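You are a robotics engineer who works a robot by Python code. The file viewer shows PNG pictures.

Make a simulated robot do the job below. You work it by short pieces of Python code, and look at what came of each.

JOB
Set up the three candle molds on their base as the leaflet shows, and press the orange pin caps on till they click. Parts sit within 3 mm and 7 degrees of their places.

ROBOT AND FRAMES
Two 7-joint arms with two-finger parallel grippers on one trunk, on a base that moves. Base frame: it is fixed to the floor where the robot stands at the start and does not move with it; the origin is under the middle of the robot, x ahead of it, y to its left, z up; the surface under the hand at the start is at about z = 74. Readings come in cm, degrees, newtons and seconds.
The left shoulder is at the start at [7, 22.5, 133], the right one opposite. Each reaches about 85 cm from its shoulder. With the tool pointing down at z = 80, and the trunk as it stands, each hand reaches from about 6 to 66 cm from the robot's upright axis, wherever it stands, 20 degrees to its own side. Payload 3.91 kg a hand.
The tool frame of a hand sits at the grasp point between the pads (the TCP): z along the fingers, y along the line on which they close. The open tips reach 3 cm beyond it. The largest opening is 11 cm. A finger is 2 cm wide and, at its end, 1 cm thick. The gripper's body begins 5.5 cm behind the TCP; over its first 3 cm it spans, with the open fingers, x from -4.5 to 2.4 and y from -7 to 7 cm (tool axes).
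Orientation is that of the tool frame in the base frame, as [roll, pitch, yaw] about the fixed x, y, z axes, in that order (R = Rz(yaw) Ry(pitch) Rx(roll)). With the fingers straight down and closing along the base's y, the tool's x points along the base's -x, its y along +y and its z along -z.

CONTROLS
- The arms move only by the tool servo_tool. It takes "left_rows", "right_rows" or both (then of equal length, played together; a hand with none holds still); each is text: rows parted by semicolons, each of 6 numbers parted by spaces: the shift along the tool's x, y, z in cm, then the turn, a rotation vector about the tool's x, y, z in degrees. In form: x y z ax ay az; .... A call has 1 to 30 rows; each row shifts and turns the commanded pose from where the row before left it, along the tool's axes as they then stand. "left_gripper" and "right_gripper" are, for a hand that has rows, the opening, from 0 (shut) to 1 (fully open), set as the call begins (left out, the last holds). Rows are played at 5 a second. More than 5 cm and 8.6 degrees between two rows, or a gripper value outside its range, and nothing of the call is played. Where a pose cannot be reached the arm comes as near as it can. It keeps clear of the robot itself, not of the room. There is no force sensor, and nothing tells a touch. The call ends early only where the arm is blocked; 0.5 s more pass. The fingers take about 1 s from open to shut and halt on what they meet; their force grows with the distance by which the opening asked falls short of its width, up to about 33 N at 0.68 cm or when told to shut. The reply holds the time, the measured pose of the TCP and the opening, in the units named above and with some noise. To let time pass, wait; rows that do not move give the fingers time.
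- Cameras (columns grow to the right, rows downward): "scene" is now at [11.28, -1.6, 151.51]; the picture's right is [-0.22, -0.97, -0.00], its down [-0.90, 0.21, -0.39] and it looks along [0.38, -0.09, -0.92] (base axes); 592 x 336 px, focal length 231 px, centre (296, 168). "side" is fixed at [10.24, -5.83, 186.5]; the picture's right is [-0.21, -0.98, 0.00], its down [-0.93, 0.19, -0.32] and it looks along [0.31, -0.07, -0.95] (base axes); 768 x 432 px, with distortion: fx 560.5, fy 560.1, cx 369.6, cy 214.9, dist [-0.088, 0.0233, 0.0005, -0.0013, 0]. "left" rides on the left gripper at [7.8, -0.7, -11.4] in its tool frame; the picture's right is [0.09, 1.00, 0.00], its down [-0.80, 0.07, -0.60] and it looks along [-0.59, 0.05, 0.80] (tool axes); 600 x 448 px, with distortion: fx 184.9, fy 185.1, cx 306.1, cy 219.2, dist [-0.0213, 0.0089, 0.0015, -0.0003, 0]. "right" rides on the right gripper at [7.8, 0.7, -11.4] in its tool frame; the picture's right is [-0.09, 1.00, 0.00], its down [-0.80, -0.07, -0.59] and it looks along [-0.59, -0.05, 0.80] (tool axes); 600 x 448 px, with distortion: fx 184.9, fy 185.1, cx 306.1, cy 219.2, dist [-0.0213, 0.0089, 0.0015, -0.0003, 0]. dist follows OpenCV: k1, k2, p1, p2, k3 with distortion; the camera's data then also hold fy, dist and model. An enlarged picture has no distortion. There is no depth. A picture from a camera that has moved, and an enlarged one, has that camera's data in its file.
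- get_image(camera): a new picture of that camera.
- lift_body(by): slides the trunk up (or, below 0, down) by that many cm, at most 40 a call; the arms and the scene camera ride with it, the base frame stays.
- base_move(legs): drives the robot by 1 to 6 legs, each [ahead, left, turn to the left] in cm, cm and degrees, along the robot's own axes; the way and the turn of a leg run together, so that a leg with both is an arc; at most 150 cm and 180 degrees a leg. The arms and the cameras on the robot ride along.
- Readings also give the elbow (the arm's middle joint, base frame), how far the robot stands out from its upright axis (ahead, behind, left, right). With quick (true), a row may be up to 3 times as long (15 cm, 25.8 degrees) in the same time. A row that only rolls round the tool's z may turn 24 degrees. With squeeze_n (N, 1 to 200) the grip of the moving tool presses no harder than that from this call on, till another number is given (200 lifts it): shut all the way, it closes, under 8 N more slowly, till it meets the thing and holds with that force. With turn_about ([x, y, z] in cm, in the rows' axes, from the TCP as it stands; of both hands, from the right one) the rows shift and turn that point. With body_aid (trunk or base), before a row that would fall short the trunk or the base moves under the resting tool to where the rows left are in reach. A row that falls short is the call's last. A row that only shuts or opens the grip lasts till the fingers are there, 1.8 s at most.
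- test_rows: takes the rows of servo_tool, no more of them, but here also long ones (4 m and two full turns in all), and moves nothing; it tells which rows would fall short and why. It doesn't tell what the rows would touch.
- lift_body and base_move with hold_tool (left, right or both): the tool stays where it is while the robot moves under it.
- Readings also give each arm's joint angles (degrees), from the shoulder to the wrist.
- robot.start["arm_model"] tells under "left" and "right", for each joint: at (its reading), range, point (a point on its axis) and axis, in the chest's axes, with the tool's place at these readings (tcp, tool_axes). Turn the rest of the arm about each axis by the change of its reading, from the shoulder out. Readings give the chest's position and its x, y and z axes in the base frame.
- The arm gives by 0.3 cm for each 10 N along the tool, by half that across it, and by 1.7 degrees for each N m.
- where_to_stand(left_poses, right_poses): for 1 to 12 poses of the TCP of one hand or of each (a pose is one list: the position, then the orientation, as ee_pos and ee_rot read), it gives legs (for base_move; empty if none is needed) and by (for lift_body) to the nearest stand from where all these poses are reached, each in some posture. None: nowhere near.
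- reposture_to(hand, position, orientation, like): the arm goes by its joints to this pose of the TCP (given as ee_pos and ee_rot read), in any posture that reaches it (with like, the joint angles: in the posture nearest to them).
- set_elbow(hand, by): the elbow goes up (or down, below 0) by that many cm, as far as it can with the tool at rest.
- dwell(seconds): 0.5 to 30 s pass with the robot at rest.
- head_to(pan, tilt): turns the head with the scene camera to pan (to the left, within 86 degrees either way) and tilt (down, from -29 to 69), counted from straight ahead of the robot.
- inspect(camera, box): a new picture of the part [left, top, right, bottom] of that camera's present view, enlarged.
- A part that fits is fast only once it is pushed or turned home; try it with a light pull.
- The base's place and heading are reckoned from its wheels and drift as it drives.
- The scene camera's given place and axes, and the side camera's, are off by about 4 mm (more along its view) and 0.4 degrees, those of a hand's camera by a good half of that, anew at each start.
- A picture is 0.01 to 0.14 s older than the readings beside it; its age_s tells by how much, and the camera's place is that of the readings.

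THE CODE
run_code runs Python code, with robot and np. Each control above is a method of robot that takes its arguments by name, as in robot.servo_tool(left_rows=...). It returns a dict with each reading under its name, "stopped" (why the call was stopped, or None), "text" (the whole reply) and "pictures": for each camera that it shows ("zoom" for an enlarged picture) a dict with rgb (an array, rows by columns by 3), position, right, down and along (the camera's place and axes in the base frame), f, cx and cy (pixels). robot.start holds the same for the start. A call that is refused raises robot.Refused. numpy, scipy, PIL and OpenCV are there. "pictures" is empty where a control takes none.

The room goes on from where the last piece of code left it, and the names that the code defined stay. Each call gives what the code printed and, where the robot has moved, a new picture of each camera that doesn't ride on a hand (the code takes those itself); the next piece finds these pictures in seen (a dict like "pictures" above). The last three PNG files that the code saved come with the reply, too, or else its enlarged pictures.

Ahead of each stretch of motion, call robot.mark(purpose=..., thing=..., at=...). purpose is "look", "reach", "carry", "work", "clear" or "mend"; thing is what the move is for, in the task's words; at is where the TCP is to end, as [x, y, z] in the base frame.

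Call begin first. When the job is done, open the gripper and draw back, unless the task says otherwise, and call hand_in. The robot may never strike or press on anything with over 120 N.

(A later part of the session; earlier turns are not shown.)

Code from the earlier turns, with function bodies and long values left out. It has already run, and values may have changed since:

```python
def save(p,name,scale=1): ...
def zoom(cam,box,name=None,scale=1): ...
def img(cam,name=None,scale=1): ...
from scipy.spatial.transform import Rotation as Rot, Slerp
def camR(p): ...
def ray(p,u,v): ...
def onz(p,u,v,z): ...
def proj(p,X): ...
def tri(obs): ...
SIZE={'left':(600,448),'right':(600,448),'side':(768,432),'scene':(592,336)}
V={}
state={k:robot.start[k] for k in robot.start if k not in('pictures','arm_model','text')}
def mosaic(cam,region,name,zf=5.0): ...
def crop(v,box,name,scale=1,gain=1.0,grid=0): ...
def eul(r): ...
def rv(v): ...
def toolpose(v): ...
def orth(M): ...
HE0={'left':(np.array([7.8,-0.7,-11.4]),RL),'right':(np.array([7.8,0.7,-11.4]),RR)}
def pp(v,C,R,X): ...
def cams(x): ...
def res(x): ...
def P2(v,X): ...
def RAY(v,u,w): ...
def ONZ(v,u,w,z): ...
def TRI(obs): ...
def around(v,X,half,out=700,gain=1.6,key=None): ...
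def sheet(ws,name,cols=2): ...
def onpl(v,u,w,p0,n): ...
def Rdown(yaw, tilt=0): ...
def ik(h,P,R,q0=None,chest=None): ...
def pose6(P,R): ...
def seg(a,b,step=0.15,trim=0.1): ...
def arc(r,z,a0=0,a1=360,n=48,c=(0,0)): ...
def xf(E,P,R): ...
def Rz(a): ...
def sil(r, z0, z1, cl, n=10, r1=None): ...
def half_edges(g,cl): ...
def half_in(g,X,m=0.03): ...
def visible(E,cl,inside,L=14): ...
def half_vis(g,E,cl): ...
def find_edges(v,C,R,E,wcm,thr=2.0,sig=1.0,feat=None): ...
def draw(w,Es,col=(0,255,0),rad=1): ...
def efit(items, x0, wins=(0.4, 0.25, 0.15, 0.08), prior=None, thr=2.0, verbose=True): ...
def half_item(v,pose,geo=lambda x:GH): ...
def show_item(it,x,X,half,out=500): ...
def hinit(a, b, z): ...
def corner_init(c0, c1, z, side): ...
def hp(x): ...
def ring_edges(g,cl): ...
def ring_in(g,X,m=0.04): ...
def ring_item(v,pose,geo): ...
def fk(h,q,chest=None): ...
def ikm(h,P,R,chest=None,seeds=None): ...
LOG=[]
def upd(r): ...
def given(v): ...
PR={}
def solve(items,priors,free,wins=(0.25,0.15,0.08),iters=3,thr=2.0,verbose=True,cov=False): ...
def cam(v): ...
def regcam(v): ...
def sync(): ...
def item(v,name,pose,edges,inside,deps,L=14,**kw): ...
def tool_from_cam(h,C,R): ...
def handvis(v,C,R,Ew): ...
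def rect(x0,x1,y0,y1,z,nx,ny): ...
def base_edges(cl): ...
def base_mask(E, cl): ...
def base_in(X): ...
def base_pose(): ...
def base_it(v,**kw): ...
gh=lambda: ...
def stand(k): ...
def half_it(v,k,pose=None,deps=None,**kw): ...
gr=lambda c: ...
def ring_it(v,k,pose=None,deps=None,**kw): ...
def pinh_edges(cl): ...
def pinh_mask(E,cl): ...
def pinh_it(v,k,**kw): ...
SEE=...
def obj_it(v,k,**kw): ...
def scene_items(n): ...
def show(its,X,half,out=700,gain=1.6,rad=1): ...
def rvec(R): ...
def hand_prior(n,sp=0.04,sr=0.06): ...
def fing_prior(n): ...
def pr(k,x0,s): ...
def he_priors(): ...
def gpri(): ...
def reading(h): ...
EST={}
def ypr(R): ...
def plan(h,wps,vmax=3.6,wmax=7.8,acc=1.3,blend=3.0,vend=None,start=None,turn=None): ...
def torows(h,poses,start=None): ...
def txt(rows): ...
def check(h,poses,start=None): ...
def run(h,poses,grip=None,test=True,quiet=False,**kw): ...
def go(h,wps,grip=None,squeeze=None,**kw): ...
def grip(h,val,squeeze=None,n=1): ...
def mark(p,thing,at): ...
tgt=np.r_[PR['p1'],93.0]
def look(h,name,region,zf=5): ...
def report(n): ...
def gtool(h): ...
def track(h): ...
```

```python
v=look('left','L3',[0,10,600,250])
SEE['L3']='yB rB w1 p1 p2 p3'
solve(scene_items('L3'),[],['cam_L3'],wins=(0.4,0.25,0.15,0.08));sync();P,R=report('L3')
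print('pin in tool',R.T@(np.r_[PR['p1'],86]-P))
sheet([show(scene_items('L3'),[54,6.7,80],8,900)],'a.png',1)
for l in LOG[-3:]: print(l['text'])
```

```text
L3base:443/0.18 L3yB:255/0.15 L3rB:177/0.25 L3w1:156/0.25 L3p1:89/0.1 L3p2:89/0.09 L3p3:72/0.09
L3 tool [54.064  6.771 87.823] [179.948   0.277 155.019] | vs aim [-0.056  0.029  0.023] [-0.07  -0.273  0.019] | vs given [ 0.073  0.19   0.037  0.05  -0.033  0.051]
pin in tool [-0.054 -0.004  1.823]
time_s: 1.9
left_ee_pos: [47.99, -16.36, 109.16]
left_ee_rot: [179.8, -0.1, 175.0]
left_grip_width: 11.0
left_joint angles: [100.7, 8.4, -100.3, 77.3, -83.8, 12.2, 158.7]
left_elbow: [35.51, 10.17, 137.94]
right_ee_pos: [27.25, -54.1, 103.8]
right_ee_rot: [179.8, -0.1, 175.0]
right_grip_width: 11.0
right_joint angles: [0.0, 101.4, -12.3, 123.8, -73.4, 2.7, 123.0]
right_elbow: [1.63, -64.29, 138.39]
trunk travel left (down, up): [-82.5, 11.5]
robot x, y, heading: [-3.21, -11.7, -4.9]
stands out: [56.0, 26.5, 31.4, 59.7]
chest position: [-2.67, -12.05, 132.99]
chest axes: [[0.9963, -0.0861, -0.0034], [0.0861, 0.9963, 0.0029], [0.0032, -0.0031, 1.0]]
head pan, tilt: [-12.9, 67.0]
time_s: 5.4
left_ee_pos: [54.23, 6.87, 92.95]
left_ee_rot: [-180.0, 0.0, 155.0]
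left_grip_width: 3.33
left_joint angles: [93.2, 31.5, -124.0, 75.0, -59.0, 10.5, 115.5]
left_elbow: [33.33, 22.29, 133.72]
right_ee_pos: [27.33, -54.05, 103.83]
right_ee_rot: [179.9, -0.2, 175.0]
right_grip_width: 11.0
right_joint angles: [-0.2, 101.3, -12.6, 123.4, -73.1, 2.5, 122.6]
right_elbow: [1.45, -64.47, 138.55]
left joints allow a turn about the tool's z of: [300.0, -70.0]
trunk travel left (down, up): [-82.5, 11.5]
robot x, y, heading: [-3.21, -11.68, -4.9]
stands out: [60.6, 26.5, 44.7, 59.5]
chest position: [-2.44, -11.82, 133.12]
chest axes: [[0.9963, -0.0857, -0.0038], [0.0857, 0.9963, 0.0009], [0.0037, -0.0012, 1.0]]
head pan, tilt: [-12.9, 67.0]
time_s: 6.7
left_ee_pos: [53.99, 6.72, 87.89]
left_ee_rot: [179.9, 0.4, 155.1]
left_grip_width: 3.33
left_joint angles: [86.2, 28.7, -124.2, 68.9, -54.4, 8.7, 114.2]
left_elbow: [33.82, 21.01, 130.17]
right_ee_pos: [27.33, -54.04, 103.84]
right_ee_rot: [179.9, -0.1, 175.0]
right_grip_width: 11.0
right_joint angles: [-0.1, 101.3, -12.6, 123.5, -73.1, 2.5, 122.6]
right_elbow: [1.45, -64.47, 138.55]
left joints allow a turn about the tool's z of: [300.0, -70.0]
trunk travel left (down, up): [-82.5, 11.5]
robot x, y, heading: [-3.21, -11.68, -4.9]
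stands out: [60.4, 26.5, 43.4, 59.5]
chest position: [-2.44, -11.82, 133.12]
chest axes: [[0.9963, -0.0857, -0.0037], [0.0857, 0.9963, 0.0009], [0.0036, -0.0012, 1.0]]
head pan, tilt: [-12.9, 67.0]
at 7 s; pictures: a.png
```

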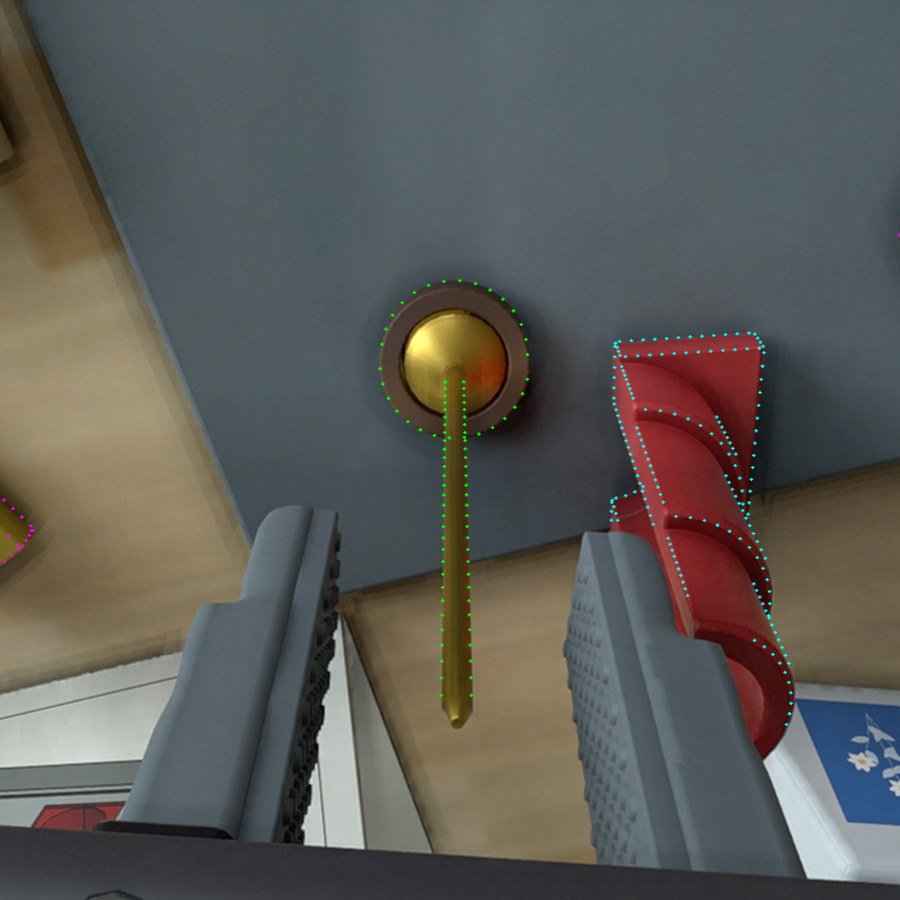

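```python
EST['left']=(P,R)
grip('left',0.0,squeeze=15)
v=look('left','L4',[0,10,600,250])
SEE['L4']='yB rB w1 p2 p3'
solve(scene_items('L4'),[],['cam_L4'],wins=(0.4,0.25,0.15,0.08));sync();P,R=report('L4')
sheet([show([pinh_it(v,'p1')],[54,6.7,80],6,900)],'a.png',1)
```

```text
t=9.0 rows=1 left aim [54.064  6.771 87.823] [179.948   0.277 155.019] read-aim [-0.124 -0.021  0.057] [ 0.028  0.182 -0.12 ] w 0.32 q [86.1, 28.7, -124.0, 68.8, -54.6, 8.8, 114.0] trunk 133.11
L4base:447/0.17 L4yB:252/0.14 L4rB:294/0.16 L4w1:159/0.25 L4p2:89/0.12 L4p3:73/0.11
L4 tool [54.028  6.783 87.806] [180.087   0.118 155.004] | vs aim [-0.036  0.013 -0.017] [-0.059  0.203 -0.016] | vs given [-0.096  0.094 -0.03  -0.043  0.024  0.019]
at 9 s; pictures: scene, side, a.png
```

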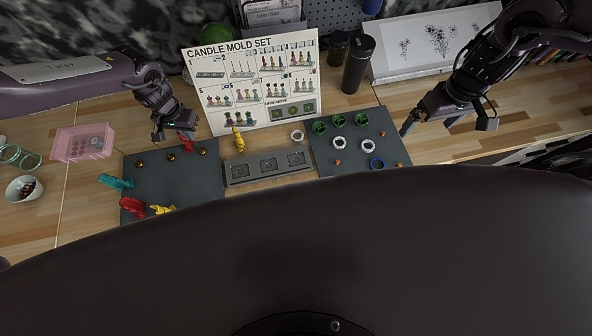

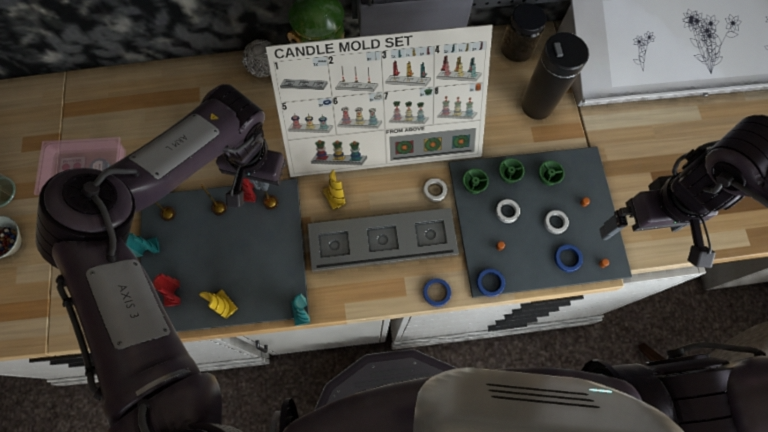

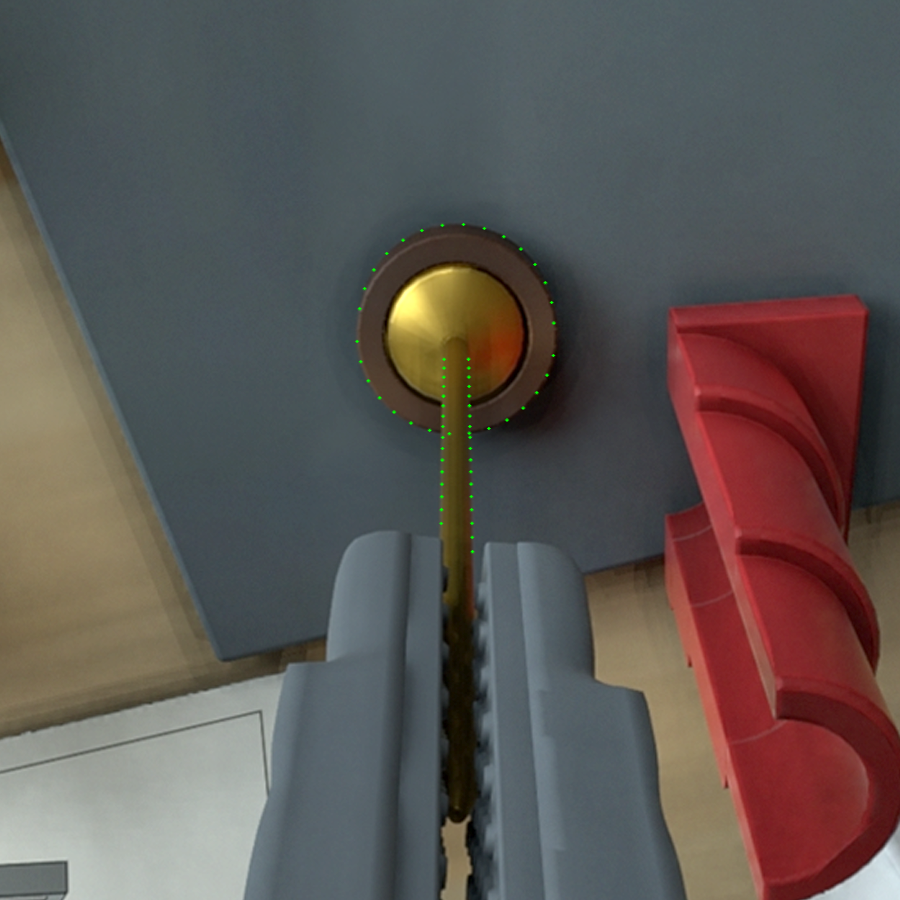

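```python
PR['gd']=np.array([1.08,0.55,13.75,0.09])  # disc radius, rim height, length, tip radius
def pin_edges(cl):
    r=PR['gp'][0];rd,hd,L,rt=PR['gd'];b=np.degrees(np.arctan2(cl[1],cl[0]))
    return np.vstack([sil(r,1.5,L-.7,cl,30),arc(rd,hd,b+100,b+260,20),arc(rd,hd,b-80,b+80,20),arc(rt,L,b+130,b+230,4)])
def pin_it(v,k,pose=None,deps=None,**kw): return item(v,k,pose or stand(k),pin_edges,None,(deps or [k,'zs'])+['gp','gd'],**kw)
for i in'123':PR['q'+i]=PR['p'+i].copy()
its=[pin_it(V[n],'q'+i) for n in('L0','R0','S0','C0','L1','L2','L3') for i in '123' if 'p'+i in SEE[n]]
solve(its,[pr('gd',PR['gd'],[.1,.2,.3,.005])],['gd','q1','q2','q3'],wins=(0.15,0.1,0.06),verbose=False)
print(PR['gd'],[PR['q'+i]-PR['p'+i] for i in '123'])
def sock(i): P,R=base_pose();return P+R@np.array([0,i*10.0,-PR['gb'][8]])   # i=+1 left, -1 right; pocket floor
print([sock(i) for i in(1,0,-1)])
inh=R.T@(np.r_[PR['q1'],PR['zs'][1]]-P);print('disc bottom in tool',inh)
S_=sock(-1);Rp=Rdown(140);tg=S_+[0,0,0.7]-Rp@inh
mark('carry','first pin to the right socket',S_+[0,0,-0.5]-Rp@inh)
P0=EST['left'][0]
go('left',[(P0+[0,0,4],Rdown(155)),([45,-5,91.8],Rdown(148)),(np.r_[tg[:2],91.8],Rp),(tg,Rp)],blend=[2.5,6,2.5])
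v=look('left','L5',[60,0,560,250])
```

```text
[ 1.082  0.491 13.658  0.089] [array([0.01 , 0.004]), array([0.007, 0.01 ]), array([ 0.001, -0.   ])]
[array([42.059, -4.794, 75.027]), array([ 41.211, -14.758,  75.027]), array([ 40.363, -24.722,  75.027])]
disc bottom in tool [-0.082  0.029 13.279]
t=12.3 rows=14 left aim [ 40.282 -24.691  89.006] [180.   0. 140.] read-aim [ 0.078 -0.189  0.054] [-0.205 -0.089  0.1  ] w 0.32 q [82.6, -10.3, -117.0, 66.0, -63.2, 3.2, 133.9] trunk 132.94
at 12 s; pictures: scene, side, 235_zoom.png, 236_zoom.png, 237_zoom.png
```

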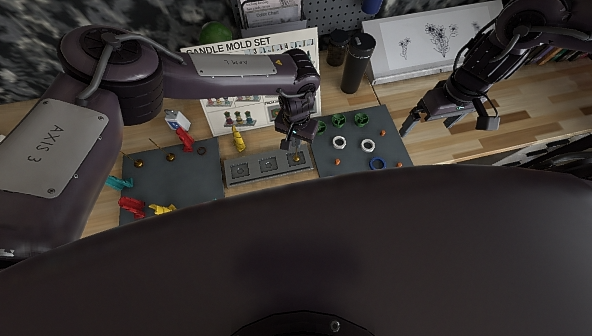

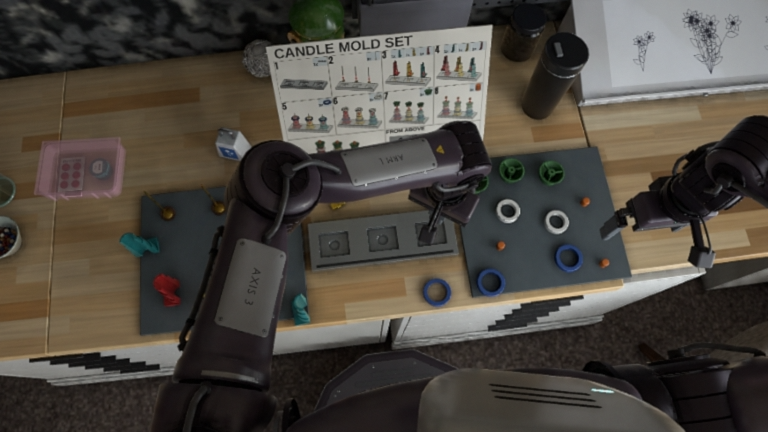

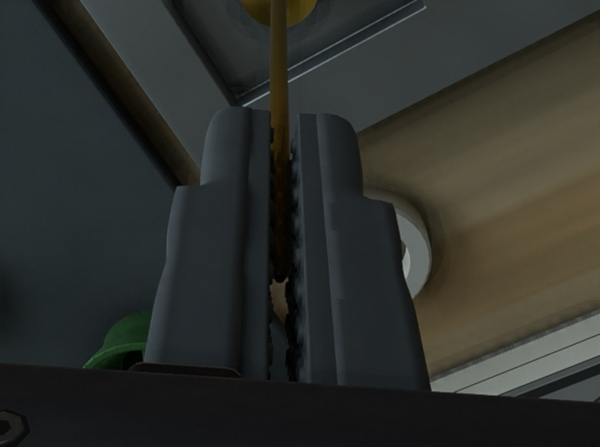

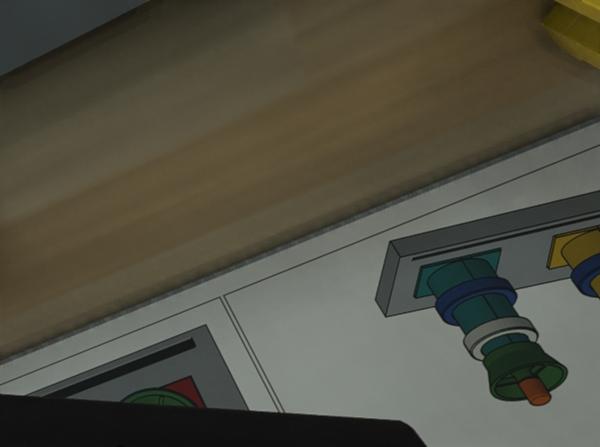

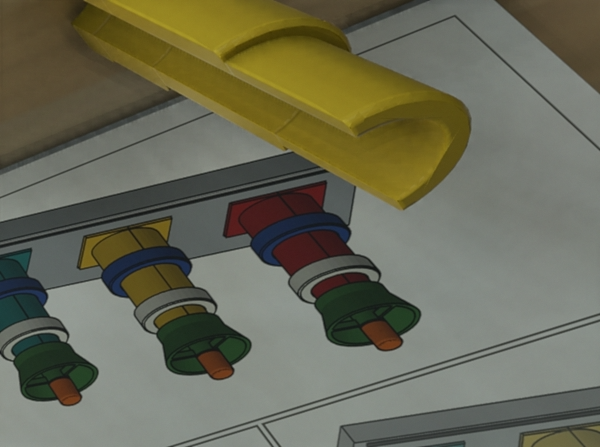

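```python
def fpose(k): return lambda:(PR[k][:3].copy(),rv([PR[k][3],PR[k][4],0])@Rz(PR[k][5]))
def pixbox(camn,pts,pad=4):
    p=img(camn);u=proj(p,pts);W,H=SIZE[camn]
    return [max(0,u[:,0].min()-pad),max(0,u[:,1].min()-pad),min(W,u[:,0].max()+pad),min(H,u[:,1].max()+pad)]
def basepts(top=0):
    P,R=base_pose();return np.array([P+R@[x,y,z] for x in(-5.5,5.5) for y in(-15.5,15.5) for z in(0,top)])
def lookx(camn,name,pts=None,ref=None,pad=4):
    v=mosaic(camn,pixbox(camn,basepts() if pts is None else pts,pad),name,5);C,R=given(v)
    if camn in('left','right'):
        Rt=R@HE0[camn][1].T;d=PR['he_'+camn];v['C'],v['R']=C+Rt@d[:3],R@rv(d[3:]);v['aim']=EST[camn]
    elif camn=='side': v['same']='S0';v['C'],v['R']=cam(v);return v
    else:
        r=V['C1'];Cg,Rg=given(r);Cr,Rr=cam(r);v['C'],v['R']=C+Cr-Cg,R@Rg.T@Rr
    regcam(v);return v
def campri(v,sp=0.15,sr=0.15): return pr('cam_'+v['name'],PR['cam_'+v['name']].copy(),[sp]*3+[sr]*3)
vr=lookx('right','R5');vc=lookx('scene','C5')
v=V['L5'];SEE['L5']='w1 w2 b1 b2 yB'
solve(scene_items('L5'),[campri(v,.3,.3)],['cam_L5'],wins=(0.4,0.25,0.15,0.08))
for w in(vr,vc): solve([base_it(w)],[campri(w)],['cam_'+w['name']],wins=(0.4,0.25,0.15,0.08))
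sync();P,R=report('L5')
x0=np.r_[P+R@inh,rvec(R@Rdown(140).T)[:2],0];PR['o']=x0.copy()
its=[pin_it(w,'o',fpose('o'),['o']) for w in(v,vr,vc)]
solve(its[:1],[pr('o',x0,[.2,.2,.02,.3,.3,.01])],['o'],wins=(0.15,0.1,0.06));print('hand only',PR['o']-x0,PR['o'][:3]-sock(-1))
sd=solve(its,[pr('o',x0,[.2,.2,.1,.5,.5,.01])],['o'],wins=(0.15,0.1,0.06),cov=True);print('all',PR['o']-x0,PR['o'][:3]-sock(-1),PR['o'][3:5],sd)
sheet([show([it,base_it(it['v'])],PR['o'][:3]+[0,0,1],4.5,500,gain=2) for it in its],'a.png',3)
```

```text
L5base:462/0.07 L5w1:14/0.21 L5w2:127/0.14 L5b1:169/0.1 L5b2:166/0.12 L5yB:295/0.11
R5base:527/0.11
C5base:478/0.08
L5 tool [ 40.347 -24.716  89.056] [180.233  -0.004 140.07 ] | vs aim [ 0.065 -0.024  0.05 ] [-0.176  0.153  0.07 ] | vs given [-0.029  0.042  0.109  0.063  0.132  0.004]
L5o:74/0.11
hand only [-0.032  0.005 -0.     0.226  0.127  0.   ] [-0.002 -0.06   0.75 ]
L5o:75/0.13 R5o:80/0.2 C5o:102/0.32
all [-0.047  0.017  0.059  0.156  0.051 -0.   ] [-0.017 -0.048  0.809] [-0.02   0.204] {'o': array([0.007, 0.007, 0.015, 0.078, 0.082, 0.01 ])}
at 12 s; pictures: a.png
```

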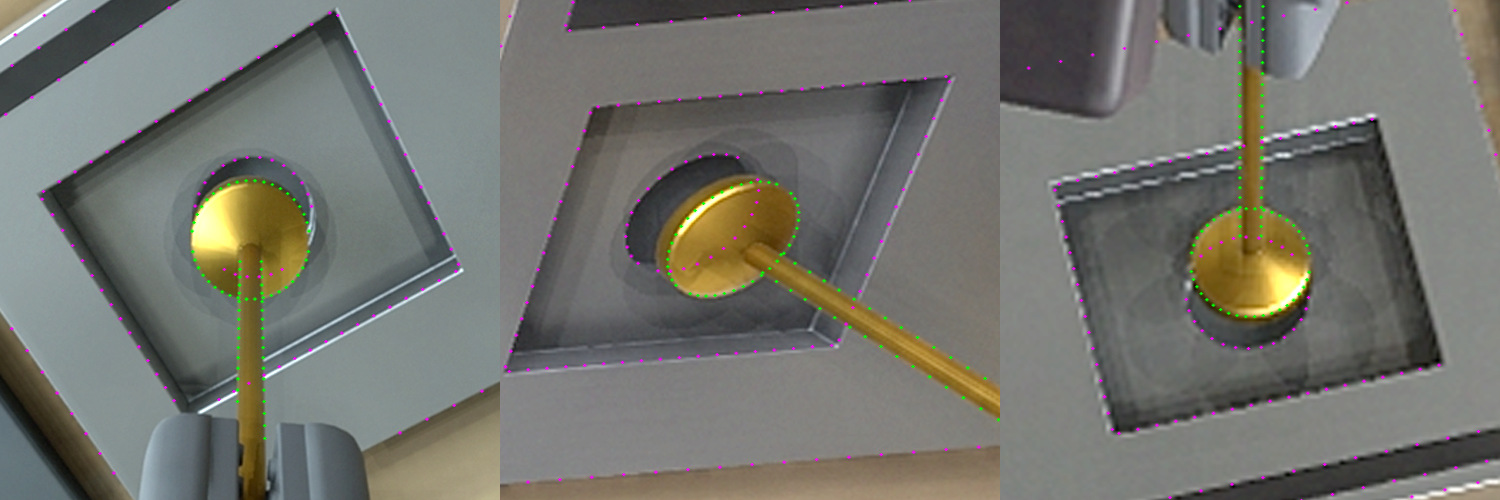

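```python
def shift(h,d,**kw):
    P,R=EST[h];return go(h,[(P+np.array(d,float),R)],**kw)
d=sock(-1)+[0,0,-0.47]-PR['o'][:3];print(d)
P0,R0_=EST['left']
run('left',[(P0+[d[0],d[1],-0.25],R0_),(P0+[d[0],d[1],-0.65],R0_),(P0+[d[0],d[1],-1.0],R0_),(P0+d,R0_)])
def pin_check(i,n,P_prev=None,inh=None):
    v=look('left','L'+n,[170,20,450,230]);vr=lookx('right','R'+n);vc=lookx('scene','C'+n)
    for w in(v,vr,vc): solve([base_it(w)],[campri(w)],['cam_'+w['name']],wins=(0.4,0.25,0.15,0.08),verbose=False)
    sync();P,R=report('L'+n)
    x0=np.r_[P+R@inh,0,0,0];PR['o']=x0.copy()
    its=[pin_it(w,'o',fpose('o'),['o']) for w in(v,vr,vc)]
    solve(its,[pr('o',x0,[.2,.2,.1,.5,.5,.01])],['o'],wins=(0.2,0.15,0.1,0.06));print('disc - socket mouth',PR['o'][:3]-sock(i),'tilt',PR['o'][3:5],'in hand',R.T@(PR['o'][:3]-P))
    sheet([show([it,base_it(it['v'])],PR['o'][:3]+[0,0,1],4,500,gain=2) for it in its],'a.png',3)
    return P,R
P,R=pin_check(-1,'6',inh=inh)
```

```text
[ 0.017  0.048 -1.279]
t=13.3 rows=4 left aim [ 40.3   -24.643  87.726] [180.   0. 140.] read-aim [ 0.16  -0.247  0.174] [-0.128 -0.153  0.1  ] w 0.32 q [81.0, -11.0, -117.9, 63.9, -62.3, 2.9, 132.9] trunk 132.95
L6 tool [ 40.395 -24.718  87.855] [180.205  -0.013 140.02 ] | vs aim [ 0.096 -0.075  0.129] [-0.149  0.141  0.02 ] | vs given [-0.082  0.046 -0.093  0.093  0.045  0.006]
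L6o:75/0.13 R6o:80/0.19 C6o:104/0.32
disc - socket mouth [ 0.038 -0.04  -0.378] tilt [0.124 0.211] in hand [-0.035  0.018 13.207]
at 13 s; pictures: scene, side, a.png
```

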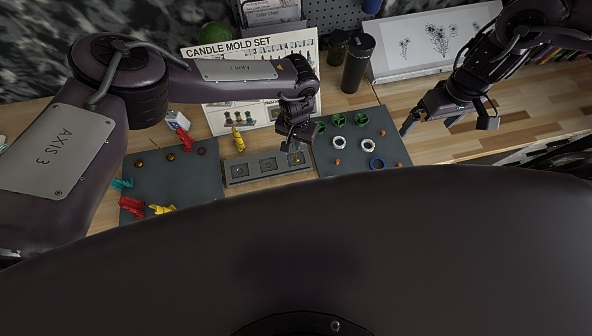

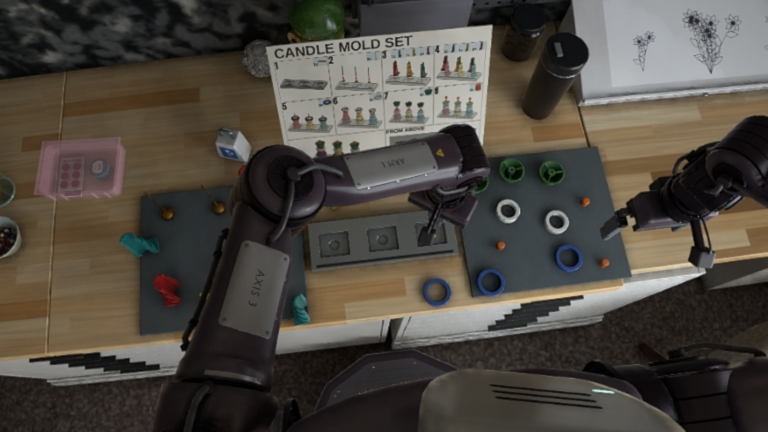

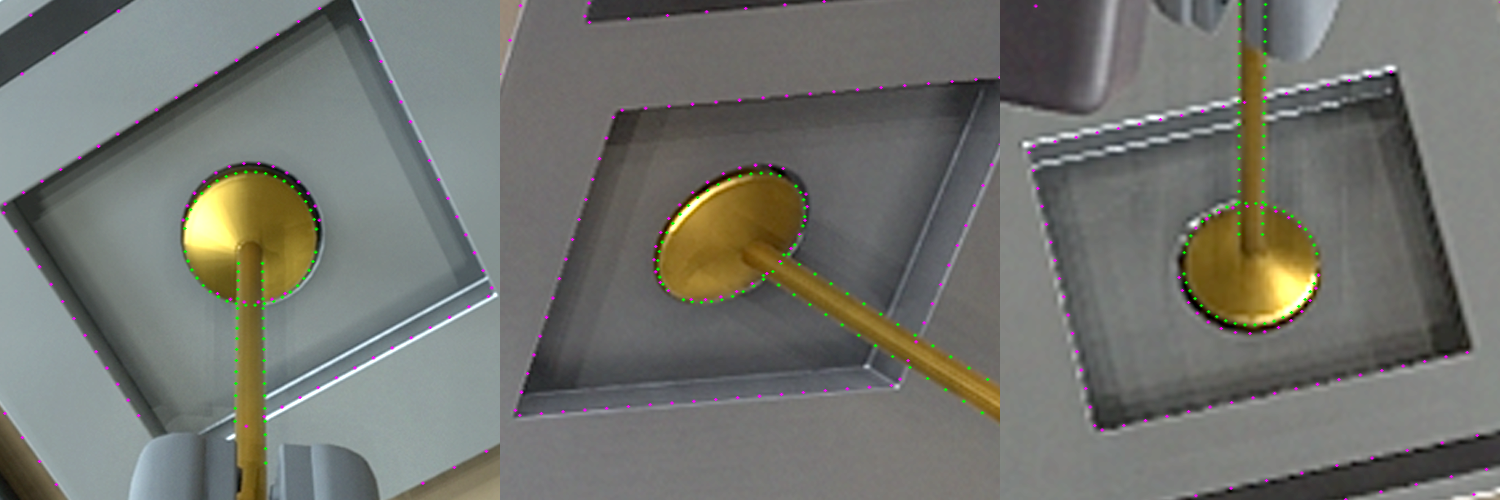

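```python
mark('clear','first pin',EST['left'][0]+[0,0,5])
grip('left',0.3)
P0,R0_=EST['left'];tg=np.r_[PR['q2'],87.8]
mark('reach','second pin',tg)
go('left',[(np.r_[P0[:2],94.5],R0_),(np.r_[tg[:2],94.5],Rdown(125)),(tg,Rdown(125))],blend=[2.5,2.5])
v=look('left','L7',[0,10,600,230]);SEE['L7']='yB rB tL p3 p2'
solve(scene_items('L7'),[campri(v,.3,.3)],['cam_L7'],wins=(0.4,0.25,0.15,0.08));sync();P,R=report('L7')
print('pin in tool',R.T@(np.r_[PR['q2'],86]-P))
sheet([show(scene_items('L7'),np.r_[PR['q2'],80],9,700)],'a.png',1)
def pin_placed(i,n,extra=[]):
    vs=[lookx('right','R'+n,np.r_[basepts(),[sock(i)+[0,0,14]]]),lookx('scene','C'+n,np.r_[basepts(),[sock(i)+[0,0,14]]])]+extra
    for w in vs[:2]: solve([base_it(w)],[campri(w)],['cam_'+w['name']],wins=(0.4,0.25,0.15,0.08),verbose=False)
    sync();x0=np.r_[sock(i)+[0,0,-0.4],0,0,0];PR['o']=x0.copy()
    its=[pin_it(w,'o',fpose('o'),['o']) for w in vs]
    solve(its,[pr('o',x0,[.2,.2,.1,2,2,.01])],['o'],wins=(0.25,0.15,0.1,0.06));print('disc - socket mouth',PR['o'][:3]-sock(i),'tilt',PR['o'][3:5])
    sheet([show([it],PR['o'][:3]+[0,0,7],8,500,gain=2) for it in its],'b.png',len(its))
pin_placed(-1,'7')
```

```text
t=14.3 rows=1 left aim [ 40.3   -24.643  87.726] [180.   0. 140.] read-aim [ 0.17  -0.057 -0.016] [-0.064 -0.077  0.1  ] w 3.3 q [81.0, -11.0, -118.0, 63.8, -62.2, 2.9, 132.8] trunk 132.94
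t=18.4 rows=19 left aim [55.053 17.724 87.8  ] [180.   0. 125.] read-aim [-0.043 -0.074 -0.09 ] [-0.082 -0.058  0.3  ] w 3.3 q [85.2, 38.8, -123.1, 63.8, -55.2, 11.6, 70.0] trunk 132.93
L7base:168/0.12 L7yB:0/0 L7rB:66/0.28 L7tL:7/0.1 L7p3:88/0.1 L7p2:88/0.08
L7 tool [55.148 17.727 87.764] [180.077  -0.097 125.242] | vs aim [ 0.095  0.003 -0.036] [0.035 0.119 0.242] | vs given [ 0.046  0.155 -0.062  0.017  0.087 -0.057]
pin in tool [ 0.049 -0.077  1.764]
R7o:102/0.17 C7o:102/0.27
disc - socket mouth [ 0.052 -0.017 -0.424] tilt [ 0.291 -0.15 ]
at 18 s; pictures: scene, side, a.png, b.png
```

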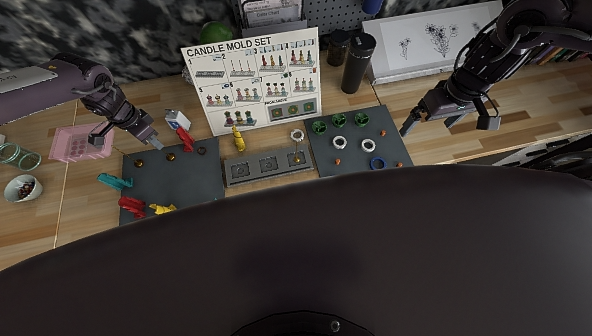

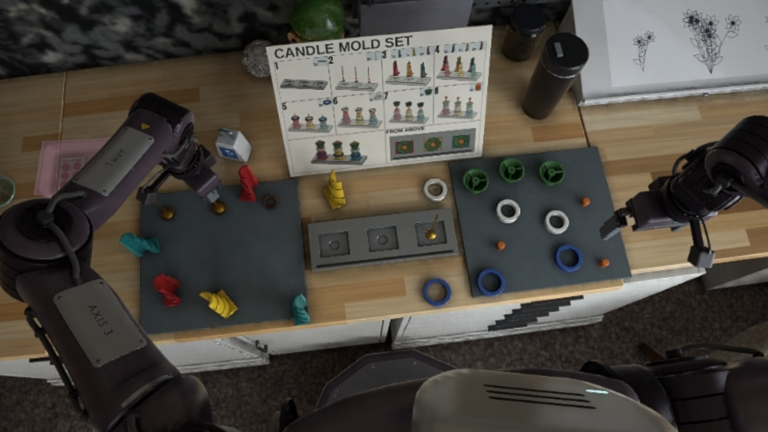

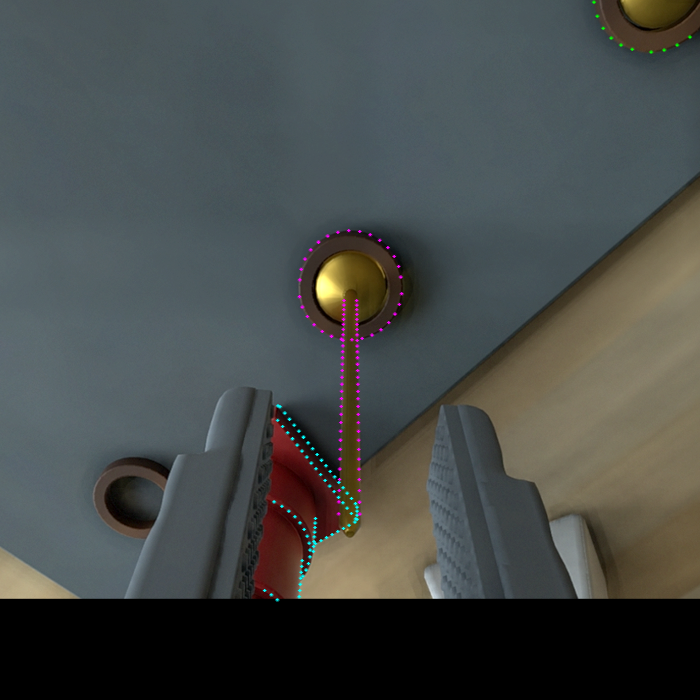

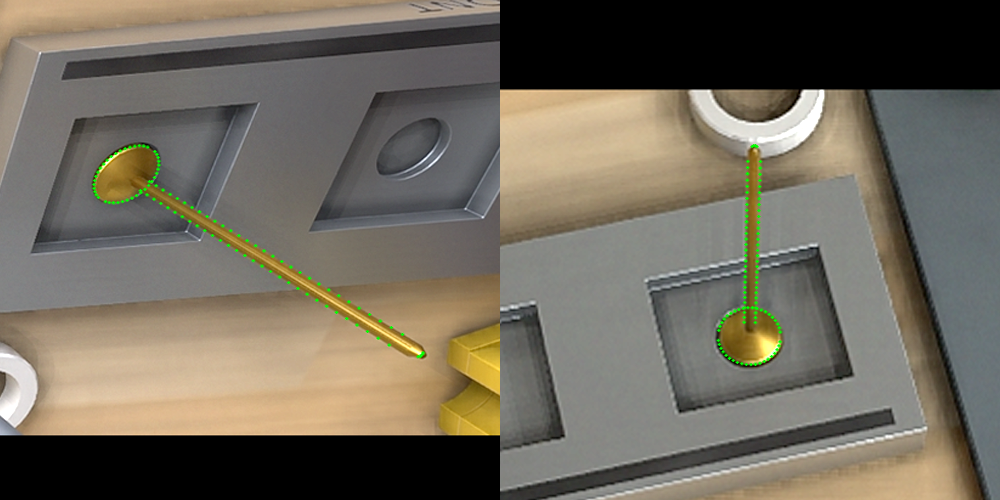

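```python
grip('left',0.0,squeeze=15)
inh=R.T@(np.r_[PR['q2'],PR['zs'][1]]-P);inh[1]=0.02;inh[2]-=0.04;print(inh)
S_=sock(0);Rp=Rdown(115);tg=S_+[0,0,0.6]-Rp@inh-[0.07,-0.03,0.05]
mark('carry','second pin to the middle socket',S_+[0,0,-0.42]-Rp@inh)
P0,R0_=EST['left']
go('left',[(P0+[0,0,4],R0_),([45,6,91.8],Rdown(121)),(np.r_[tg[:2],91.8],Rp),(tg,Rp)],blend=[2.5,8,2.5])
P,R=pin_check(0,'8',inh=inh)
```

```text
t=21.1 rows=1 left aim [55.053 17.724 87.8  ] [180.   0. 125.] read-aim [-0.073 -0.094 -0.07 ] [-0.033  0.221  0.2  ] w 0.34 q [85.2, 38.7, -123.0, 63.7, -55.4, 11.6, 69.9] trunk 132.93
[ 0.03   0.02  13.196]
t=24.8 rows=15 left aim [ 41.136 -14.763  88.774] [180.   0. 115.] read-aim [-0.106 -0.247  0.056] [-0.005 -0.224  0.4  ] w 0.34 q [81.6, 8.9, -113.4, 82.4, -64.2, -5.4, 104.3] trunk 132.82
L8 tool [ 41.123 -14.879  88.74 ] [179.749  -0.013 115.356] | vs aim [-0.013 -0.116 -0.034] [ 0.119 -0.221  0.356] | vs given [-0.031  0.189 -0.07   0.119 -0.077 -0.02 ]
L8o:77/0.13 R8o:89/0.18 C8o:101/0.21
disc - socket mouth [-0.065 -0.006  0.456] tilt [ 0.389 -0.23 ] in hand [ 0.091  0.013 13.257]
at 25 s; pictures: scene, side, a.png
```

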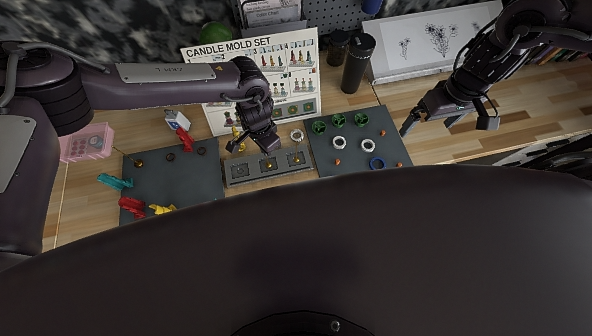

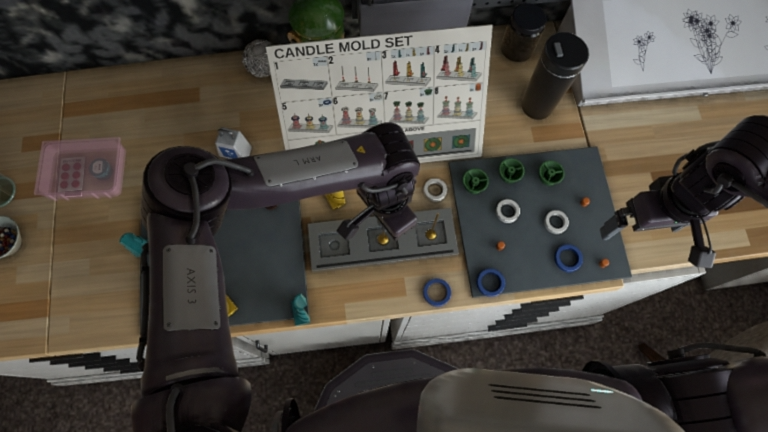

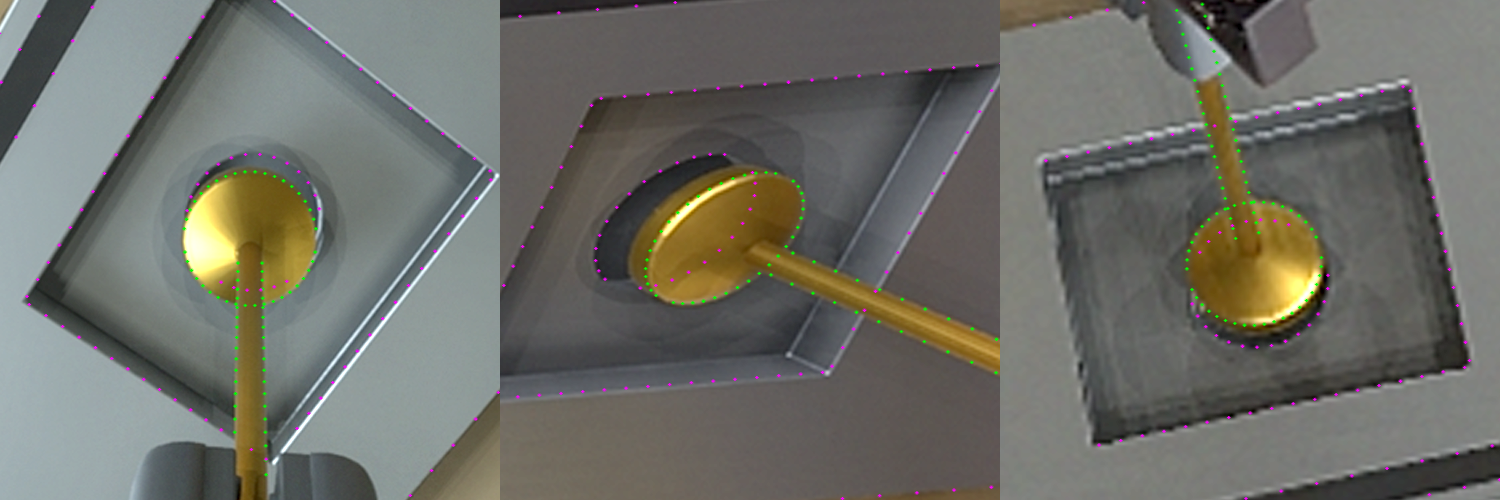

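```python
inh=R.T@(PR['o'][:3]-P)
d=sock(0)+[0,0,-0.45]-PR['o'][:3];print(d)
P0,R0_=EST['left']
run('left',[(P0+[d[0],d[1],-0.2],R0_),(P0+[d[0],d[1],-0.55],R0_),(P0+d,R0_)])
P,R=pin_check(0,'9',inh=inh)
```

```text
[ 0.065  0.006 -0.906]
t=25.7 rows=3 left aim [ 41.2   -14.757  87.868] [180.   0. 115.] read-aim [-0.01  -0.103 -0.038] [-0.005 -0.224  0.4  ] w 0.34 q [80.7, 8.6, -113.9, 81.2, -63.4, -5.7, 103.6] trunk 132.82
L9 tool [ 41.185 -14.798  87.871] [179.757  -0.057 115.362] | vs aim [-0.015 -0.041  0.004] [ 0.155 -0.196  0.362] | vs given [-0.099  0.15  -0.011 -0.004 -0.028  0.029]
L9o:77/0.1 R9o:88/0.15 C9o:97/0.32
disc - socket mouth [-0.003  0.1   -0.399] tilt [ 0.469 -0.356] in hand [ 0.105  0.025 13.243]
at 26 s; pictures: scene, side, a.png
```

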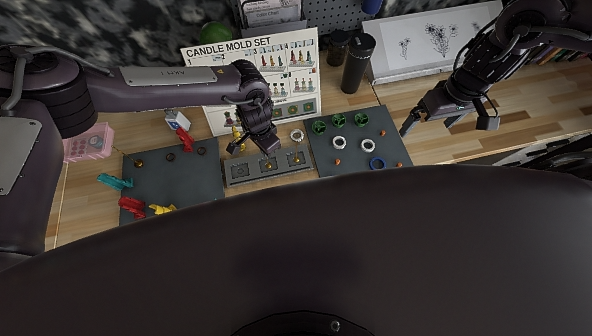

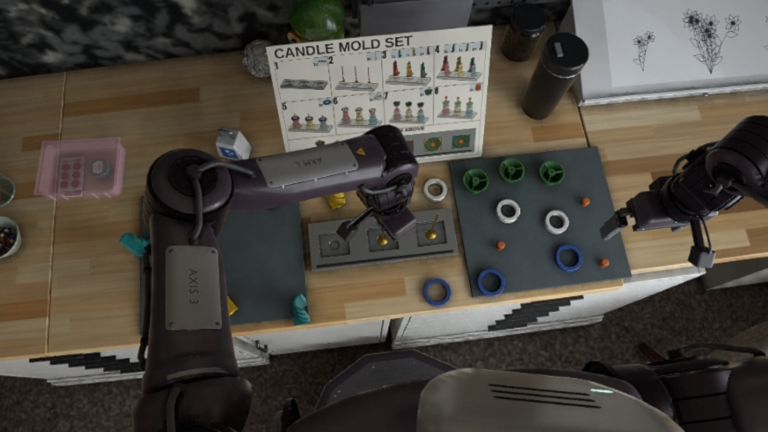

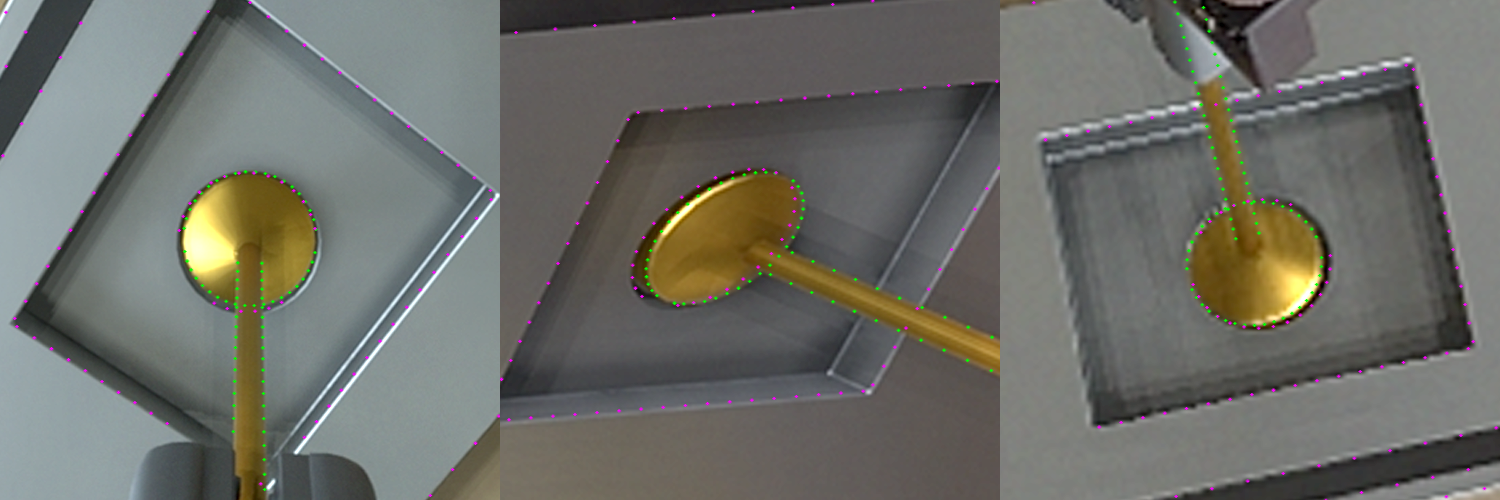

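```python
mark('clear','second pin',EST['left'][0]+[0,0,5])
grip('left',0.3)
P0,R0_=EST['left'];tg=np.r_[PR['q3'],87.8]
mark('reach','third pin',tg)
go('left',[(np.r_[P0[:2],94.5],R0_),(np.r_[tg[:2]-[.05,0],94.5],Rdown(110)),(tg-[.05,0,0],Rdown(110))],blend=[2.5,2.5])
v=look('left','L10',[0,10,600,230]);SEE['L10']='rB tL p3 rF'
solve(scene_items('L10'),[campri(v,.15,.1)],['cam_L10'],wins=(0.4,0.25,0.15,0.08));sync();P,R=report('L10')
print('pin in tool',R.T@(np.r_[PR['q3'],86]-P))
sheet([show(scene_items('L10'),np.r_[PR['q3'],80],9,700)],'a.png',1)
pin_placed(0,'10')
```

```text
t=26.5 rows=1 left aim [ 41.2   -14.757  87.868] [180.   0. 115.] read-aim [ 0.17  -0.013  0.122] [ 0.085 -0.181  0.1  ] w 3.32 q [80.8, 8.6, -114.0, 81.1, -63.5, -5.5, 103.2] trunk 132.82
t=30.9 rows=19 left aim [55.931 28.687 87.8  ] [180.   0. 110.] read-aim [-0.041  0.023 -0.1  ] [-0.128  0.06   0.2  ] w 3.32 q [81.4, 42.4, -123.4, 48.5, -54.5, 19.7, 39.5] trunk 133.33
L10base:0/0 L10rB:0/0 L10tL:256/0.18 L10p3:89/0.12 L10rF:237/0.17
L10 tool [56.002 28.842 87.661] [180.194   0.122 110.096] | vs aim [ 0.071  0.155 -0.139] [-0.181  0.14   0.096] | vs given [ 0.058  0.178 -0.053  0.089  0.149 -0.039]
pin in tool [-0.135 -0.067  1.661]
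R10o:102/0.11 C10o:104/0.24
disc - socket mouth [-0.011  0.096 -0.402] tilt [ 0.153 -0.014]
at 31 s; pictures: scene, side, a.png, b.png
```

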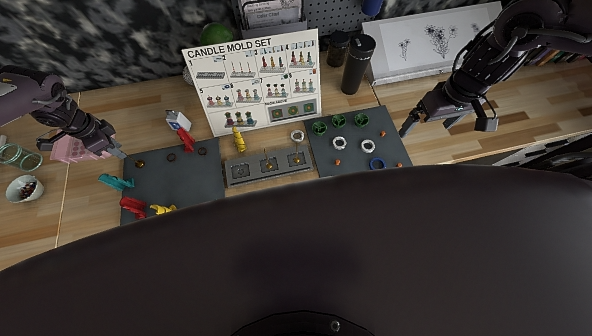

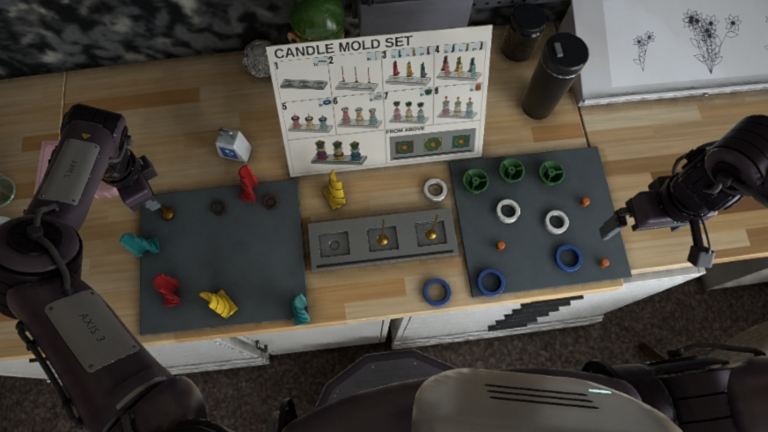

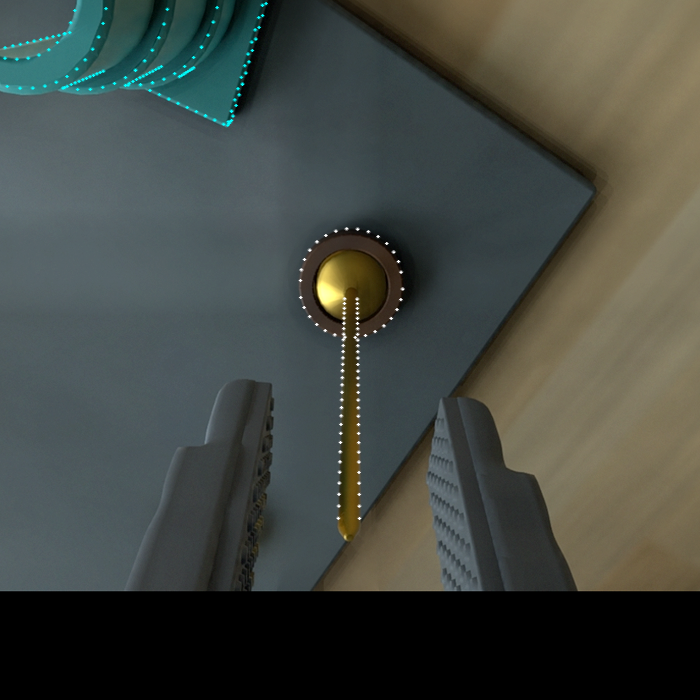

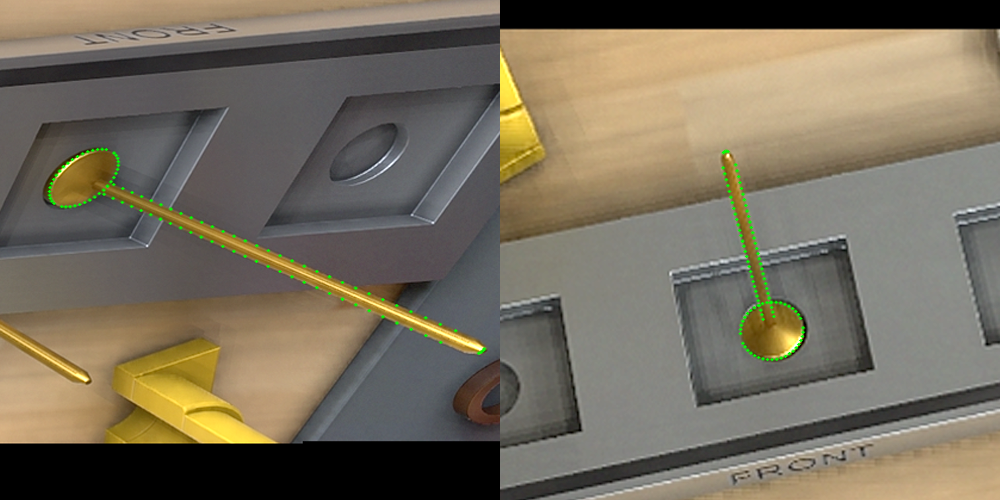

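```python
grip('left',0.0,squeeze=15)
inh=R.T@(np.r_[PR['q3'],PR['zs'][1]]-P);inh[1]=0.02;print(inh)
S_=sock(1);Rp=Rdown(100);tg=S_+[0,0,0.55]-Rp@inh
mark('carry','third pin to the left socket',S_+[0,0,-0.42]-Rp@inh)
P0,R0_=EST['left']
go('left',[(P0+[0,0,4],R0_),([46,14,91.8],Rdown(105)),(np.r_[tg[:2],91.8],Rp),(tg,Rp)],blend=[2.5,8,2.5],vend=(0.6,0.5))
P,R=pin_check(1,'11',inh=inh)
```

```text
t=34.2 rows=1 left aim [55.931 28.687 87.8  ] [180.   0. 110.] read-aim [-0.051 -0.017 -0.09 ] [-0.163  0.153  0.2  ] w 0.3 q [81.4, 42.4, -123.3, 48.5, -54.7, 19.7, 39.4] trunk 133.33
[-0.11   0.02  13.134]
t=38.3 rows=15 left aim [42.02  -4.688 88.711] [180.   0. 100.] read-aim [ 0.11  -0.112  0.069] [-0.098 -0.018  0.2  ] w 0.3 q [82.5, 26.5, -114.7, 92.6, -62.0, -8.0, 80.6] trunk 133.25
L11 tool [42.076 -4.604 88.734] [179.893  -0.005 100.124] | vs aim [0.056 0.084 0.023] [ 0.024 -0.104  0.124] | vs given [ 0.029  0.176  0.03   0.052 -0.091 -0.03 ]
L11o:72/0.14 R11o:77/0.17 C11o:83/0.23
disc - socket mouth [0.083 0.027 0.525] tilt [ 0.329 -0.095] in hand [-0.172  0.013 13.182]
at 38 s; pictures: scene, side, a.png
```

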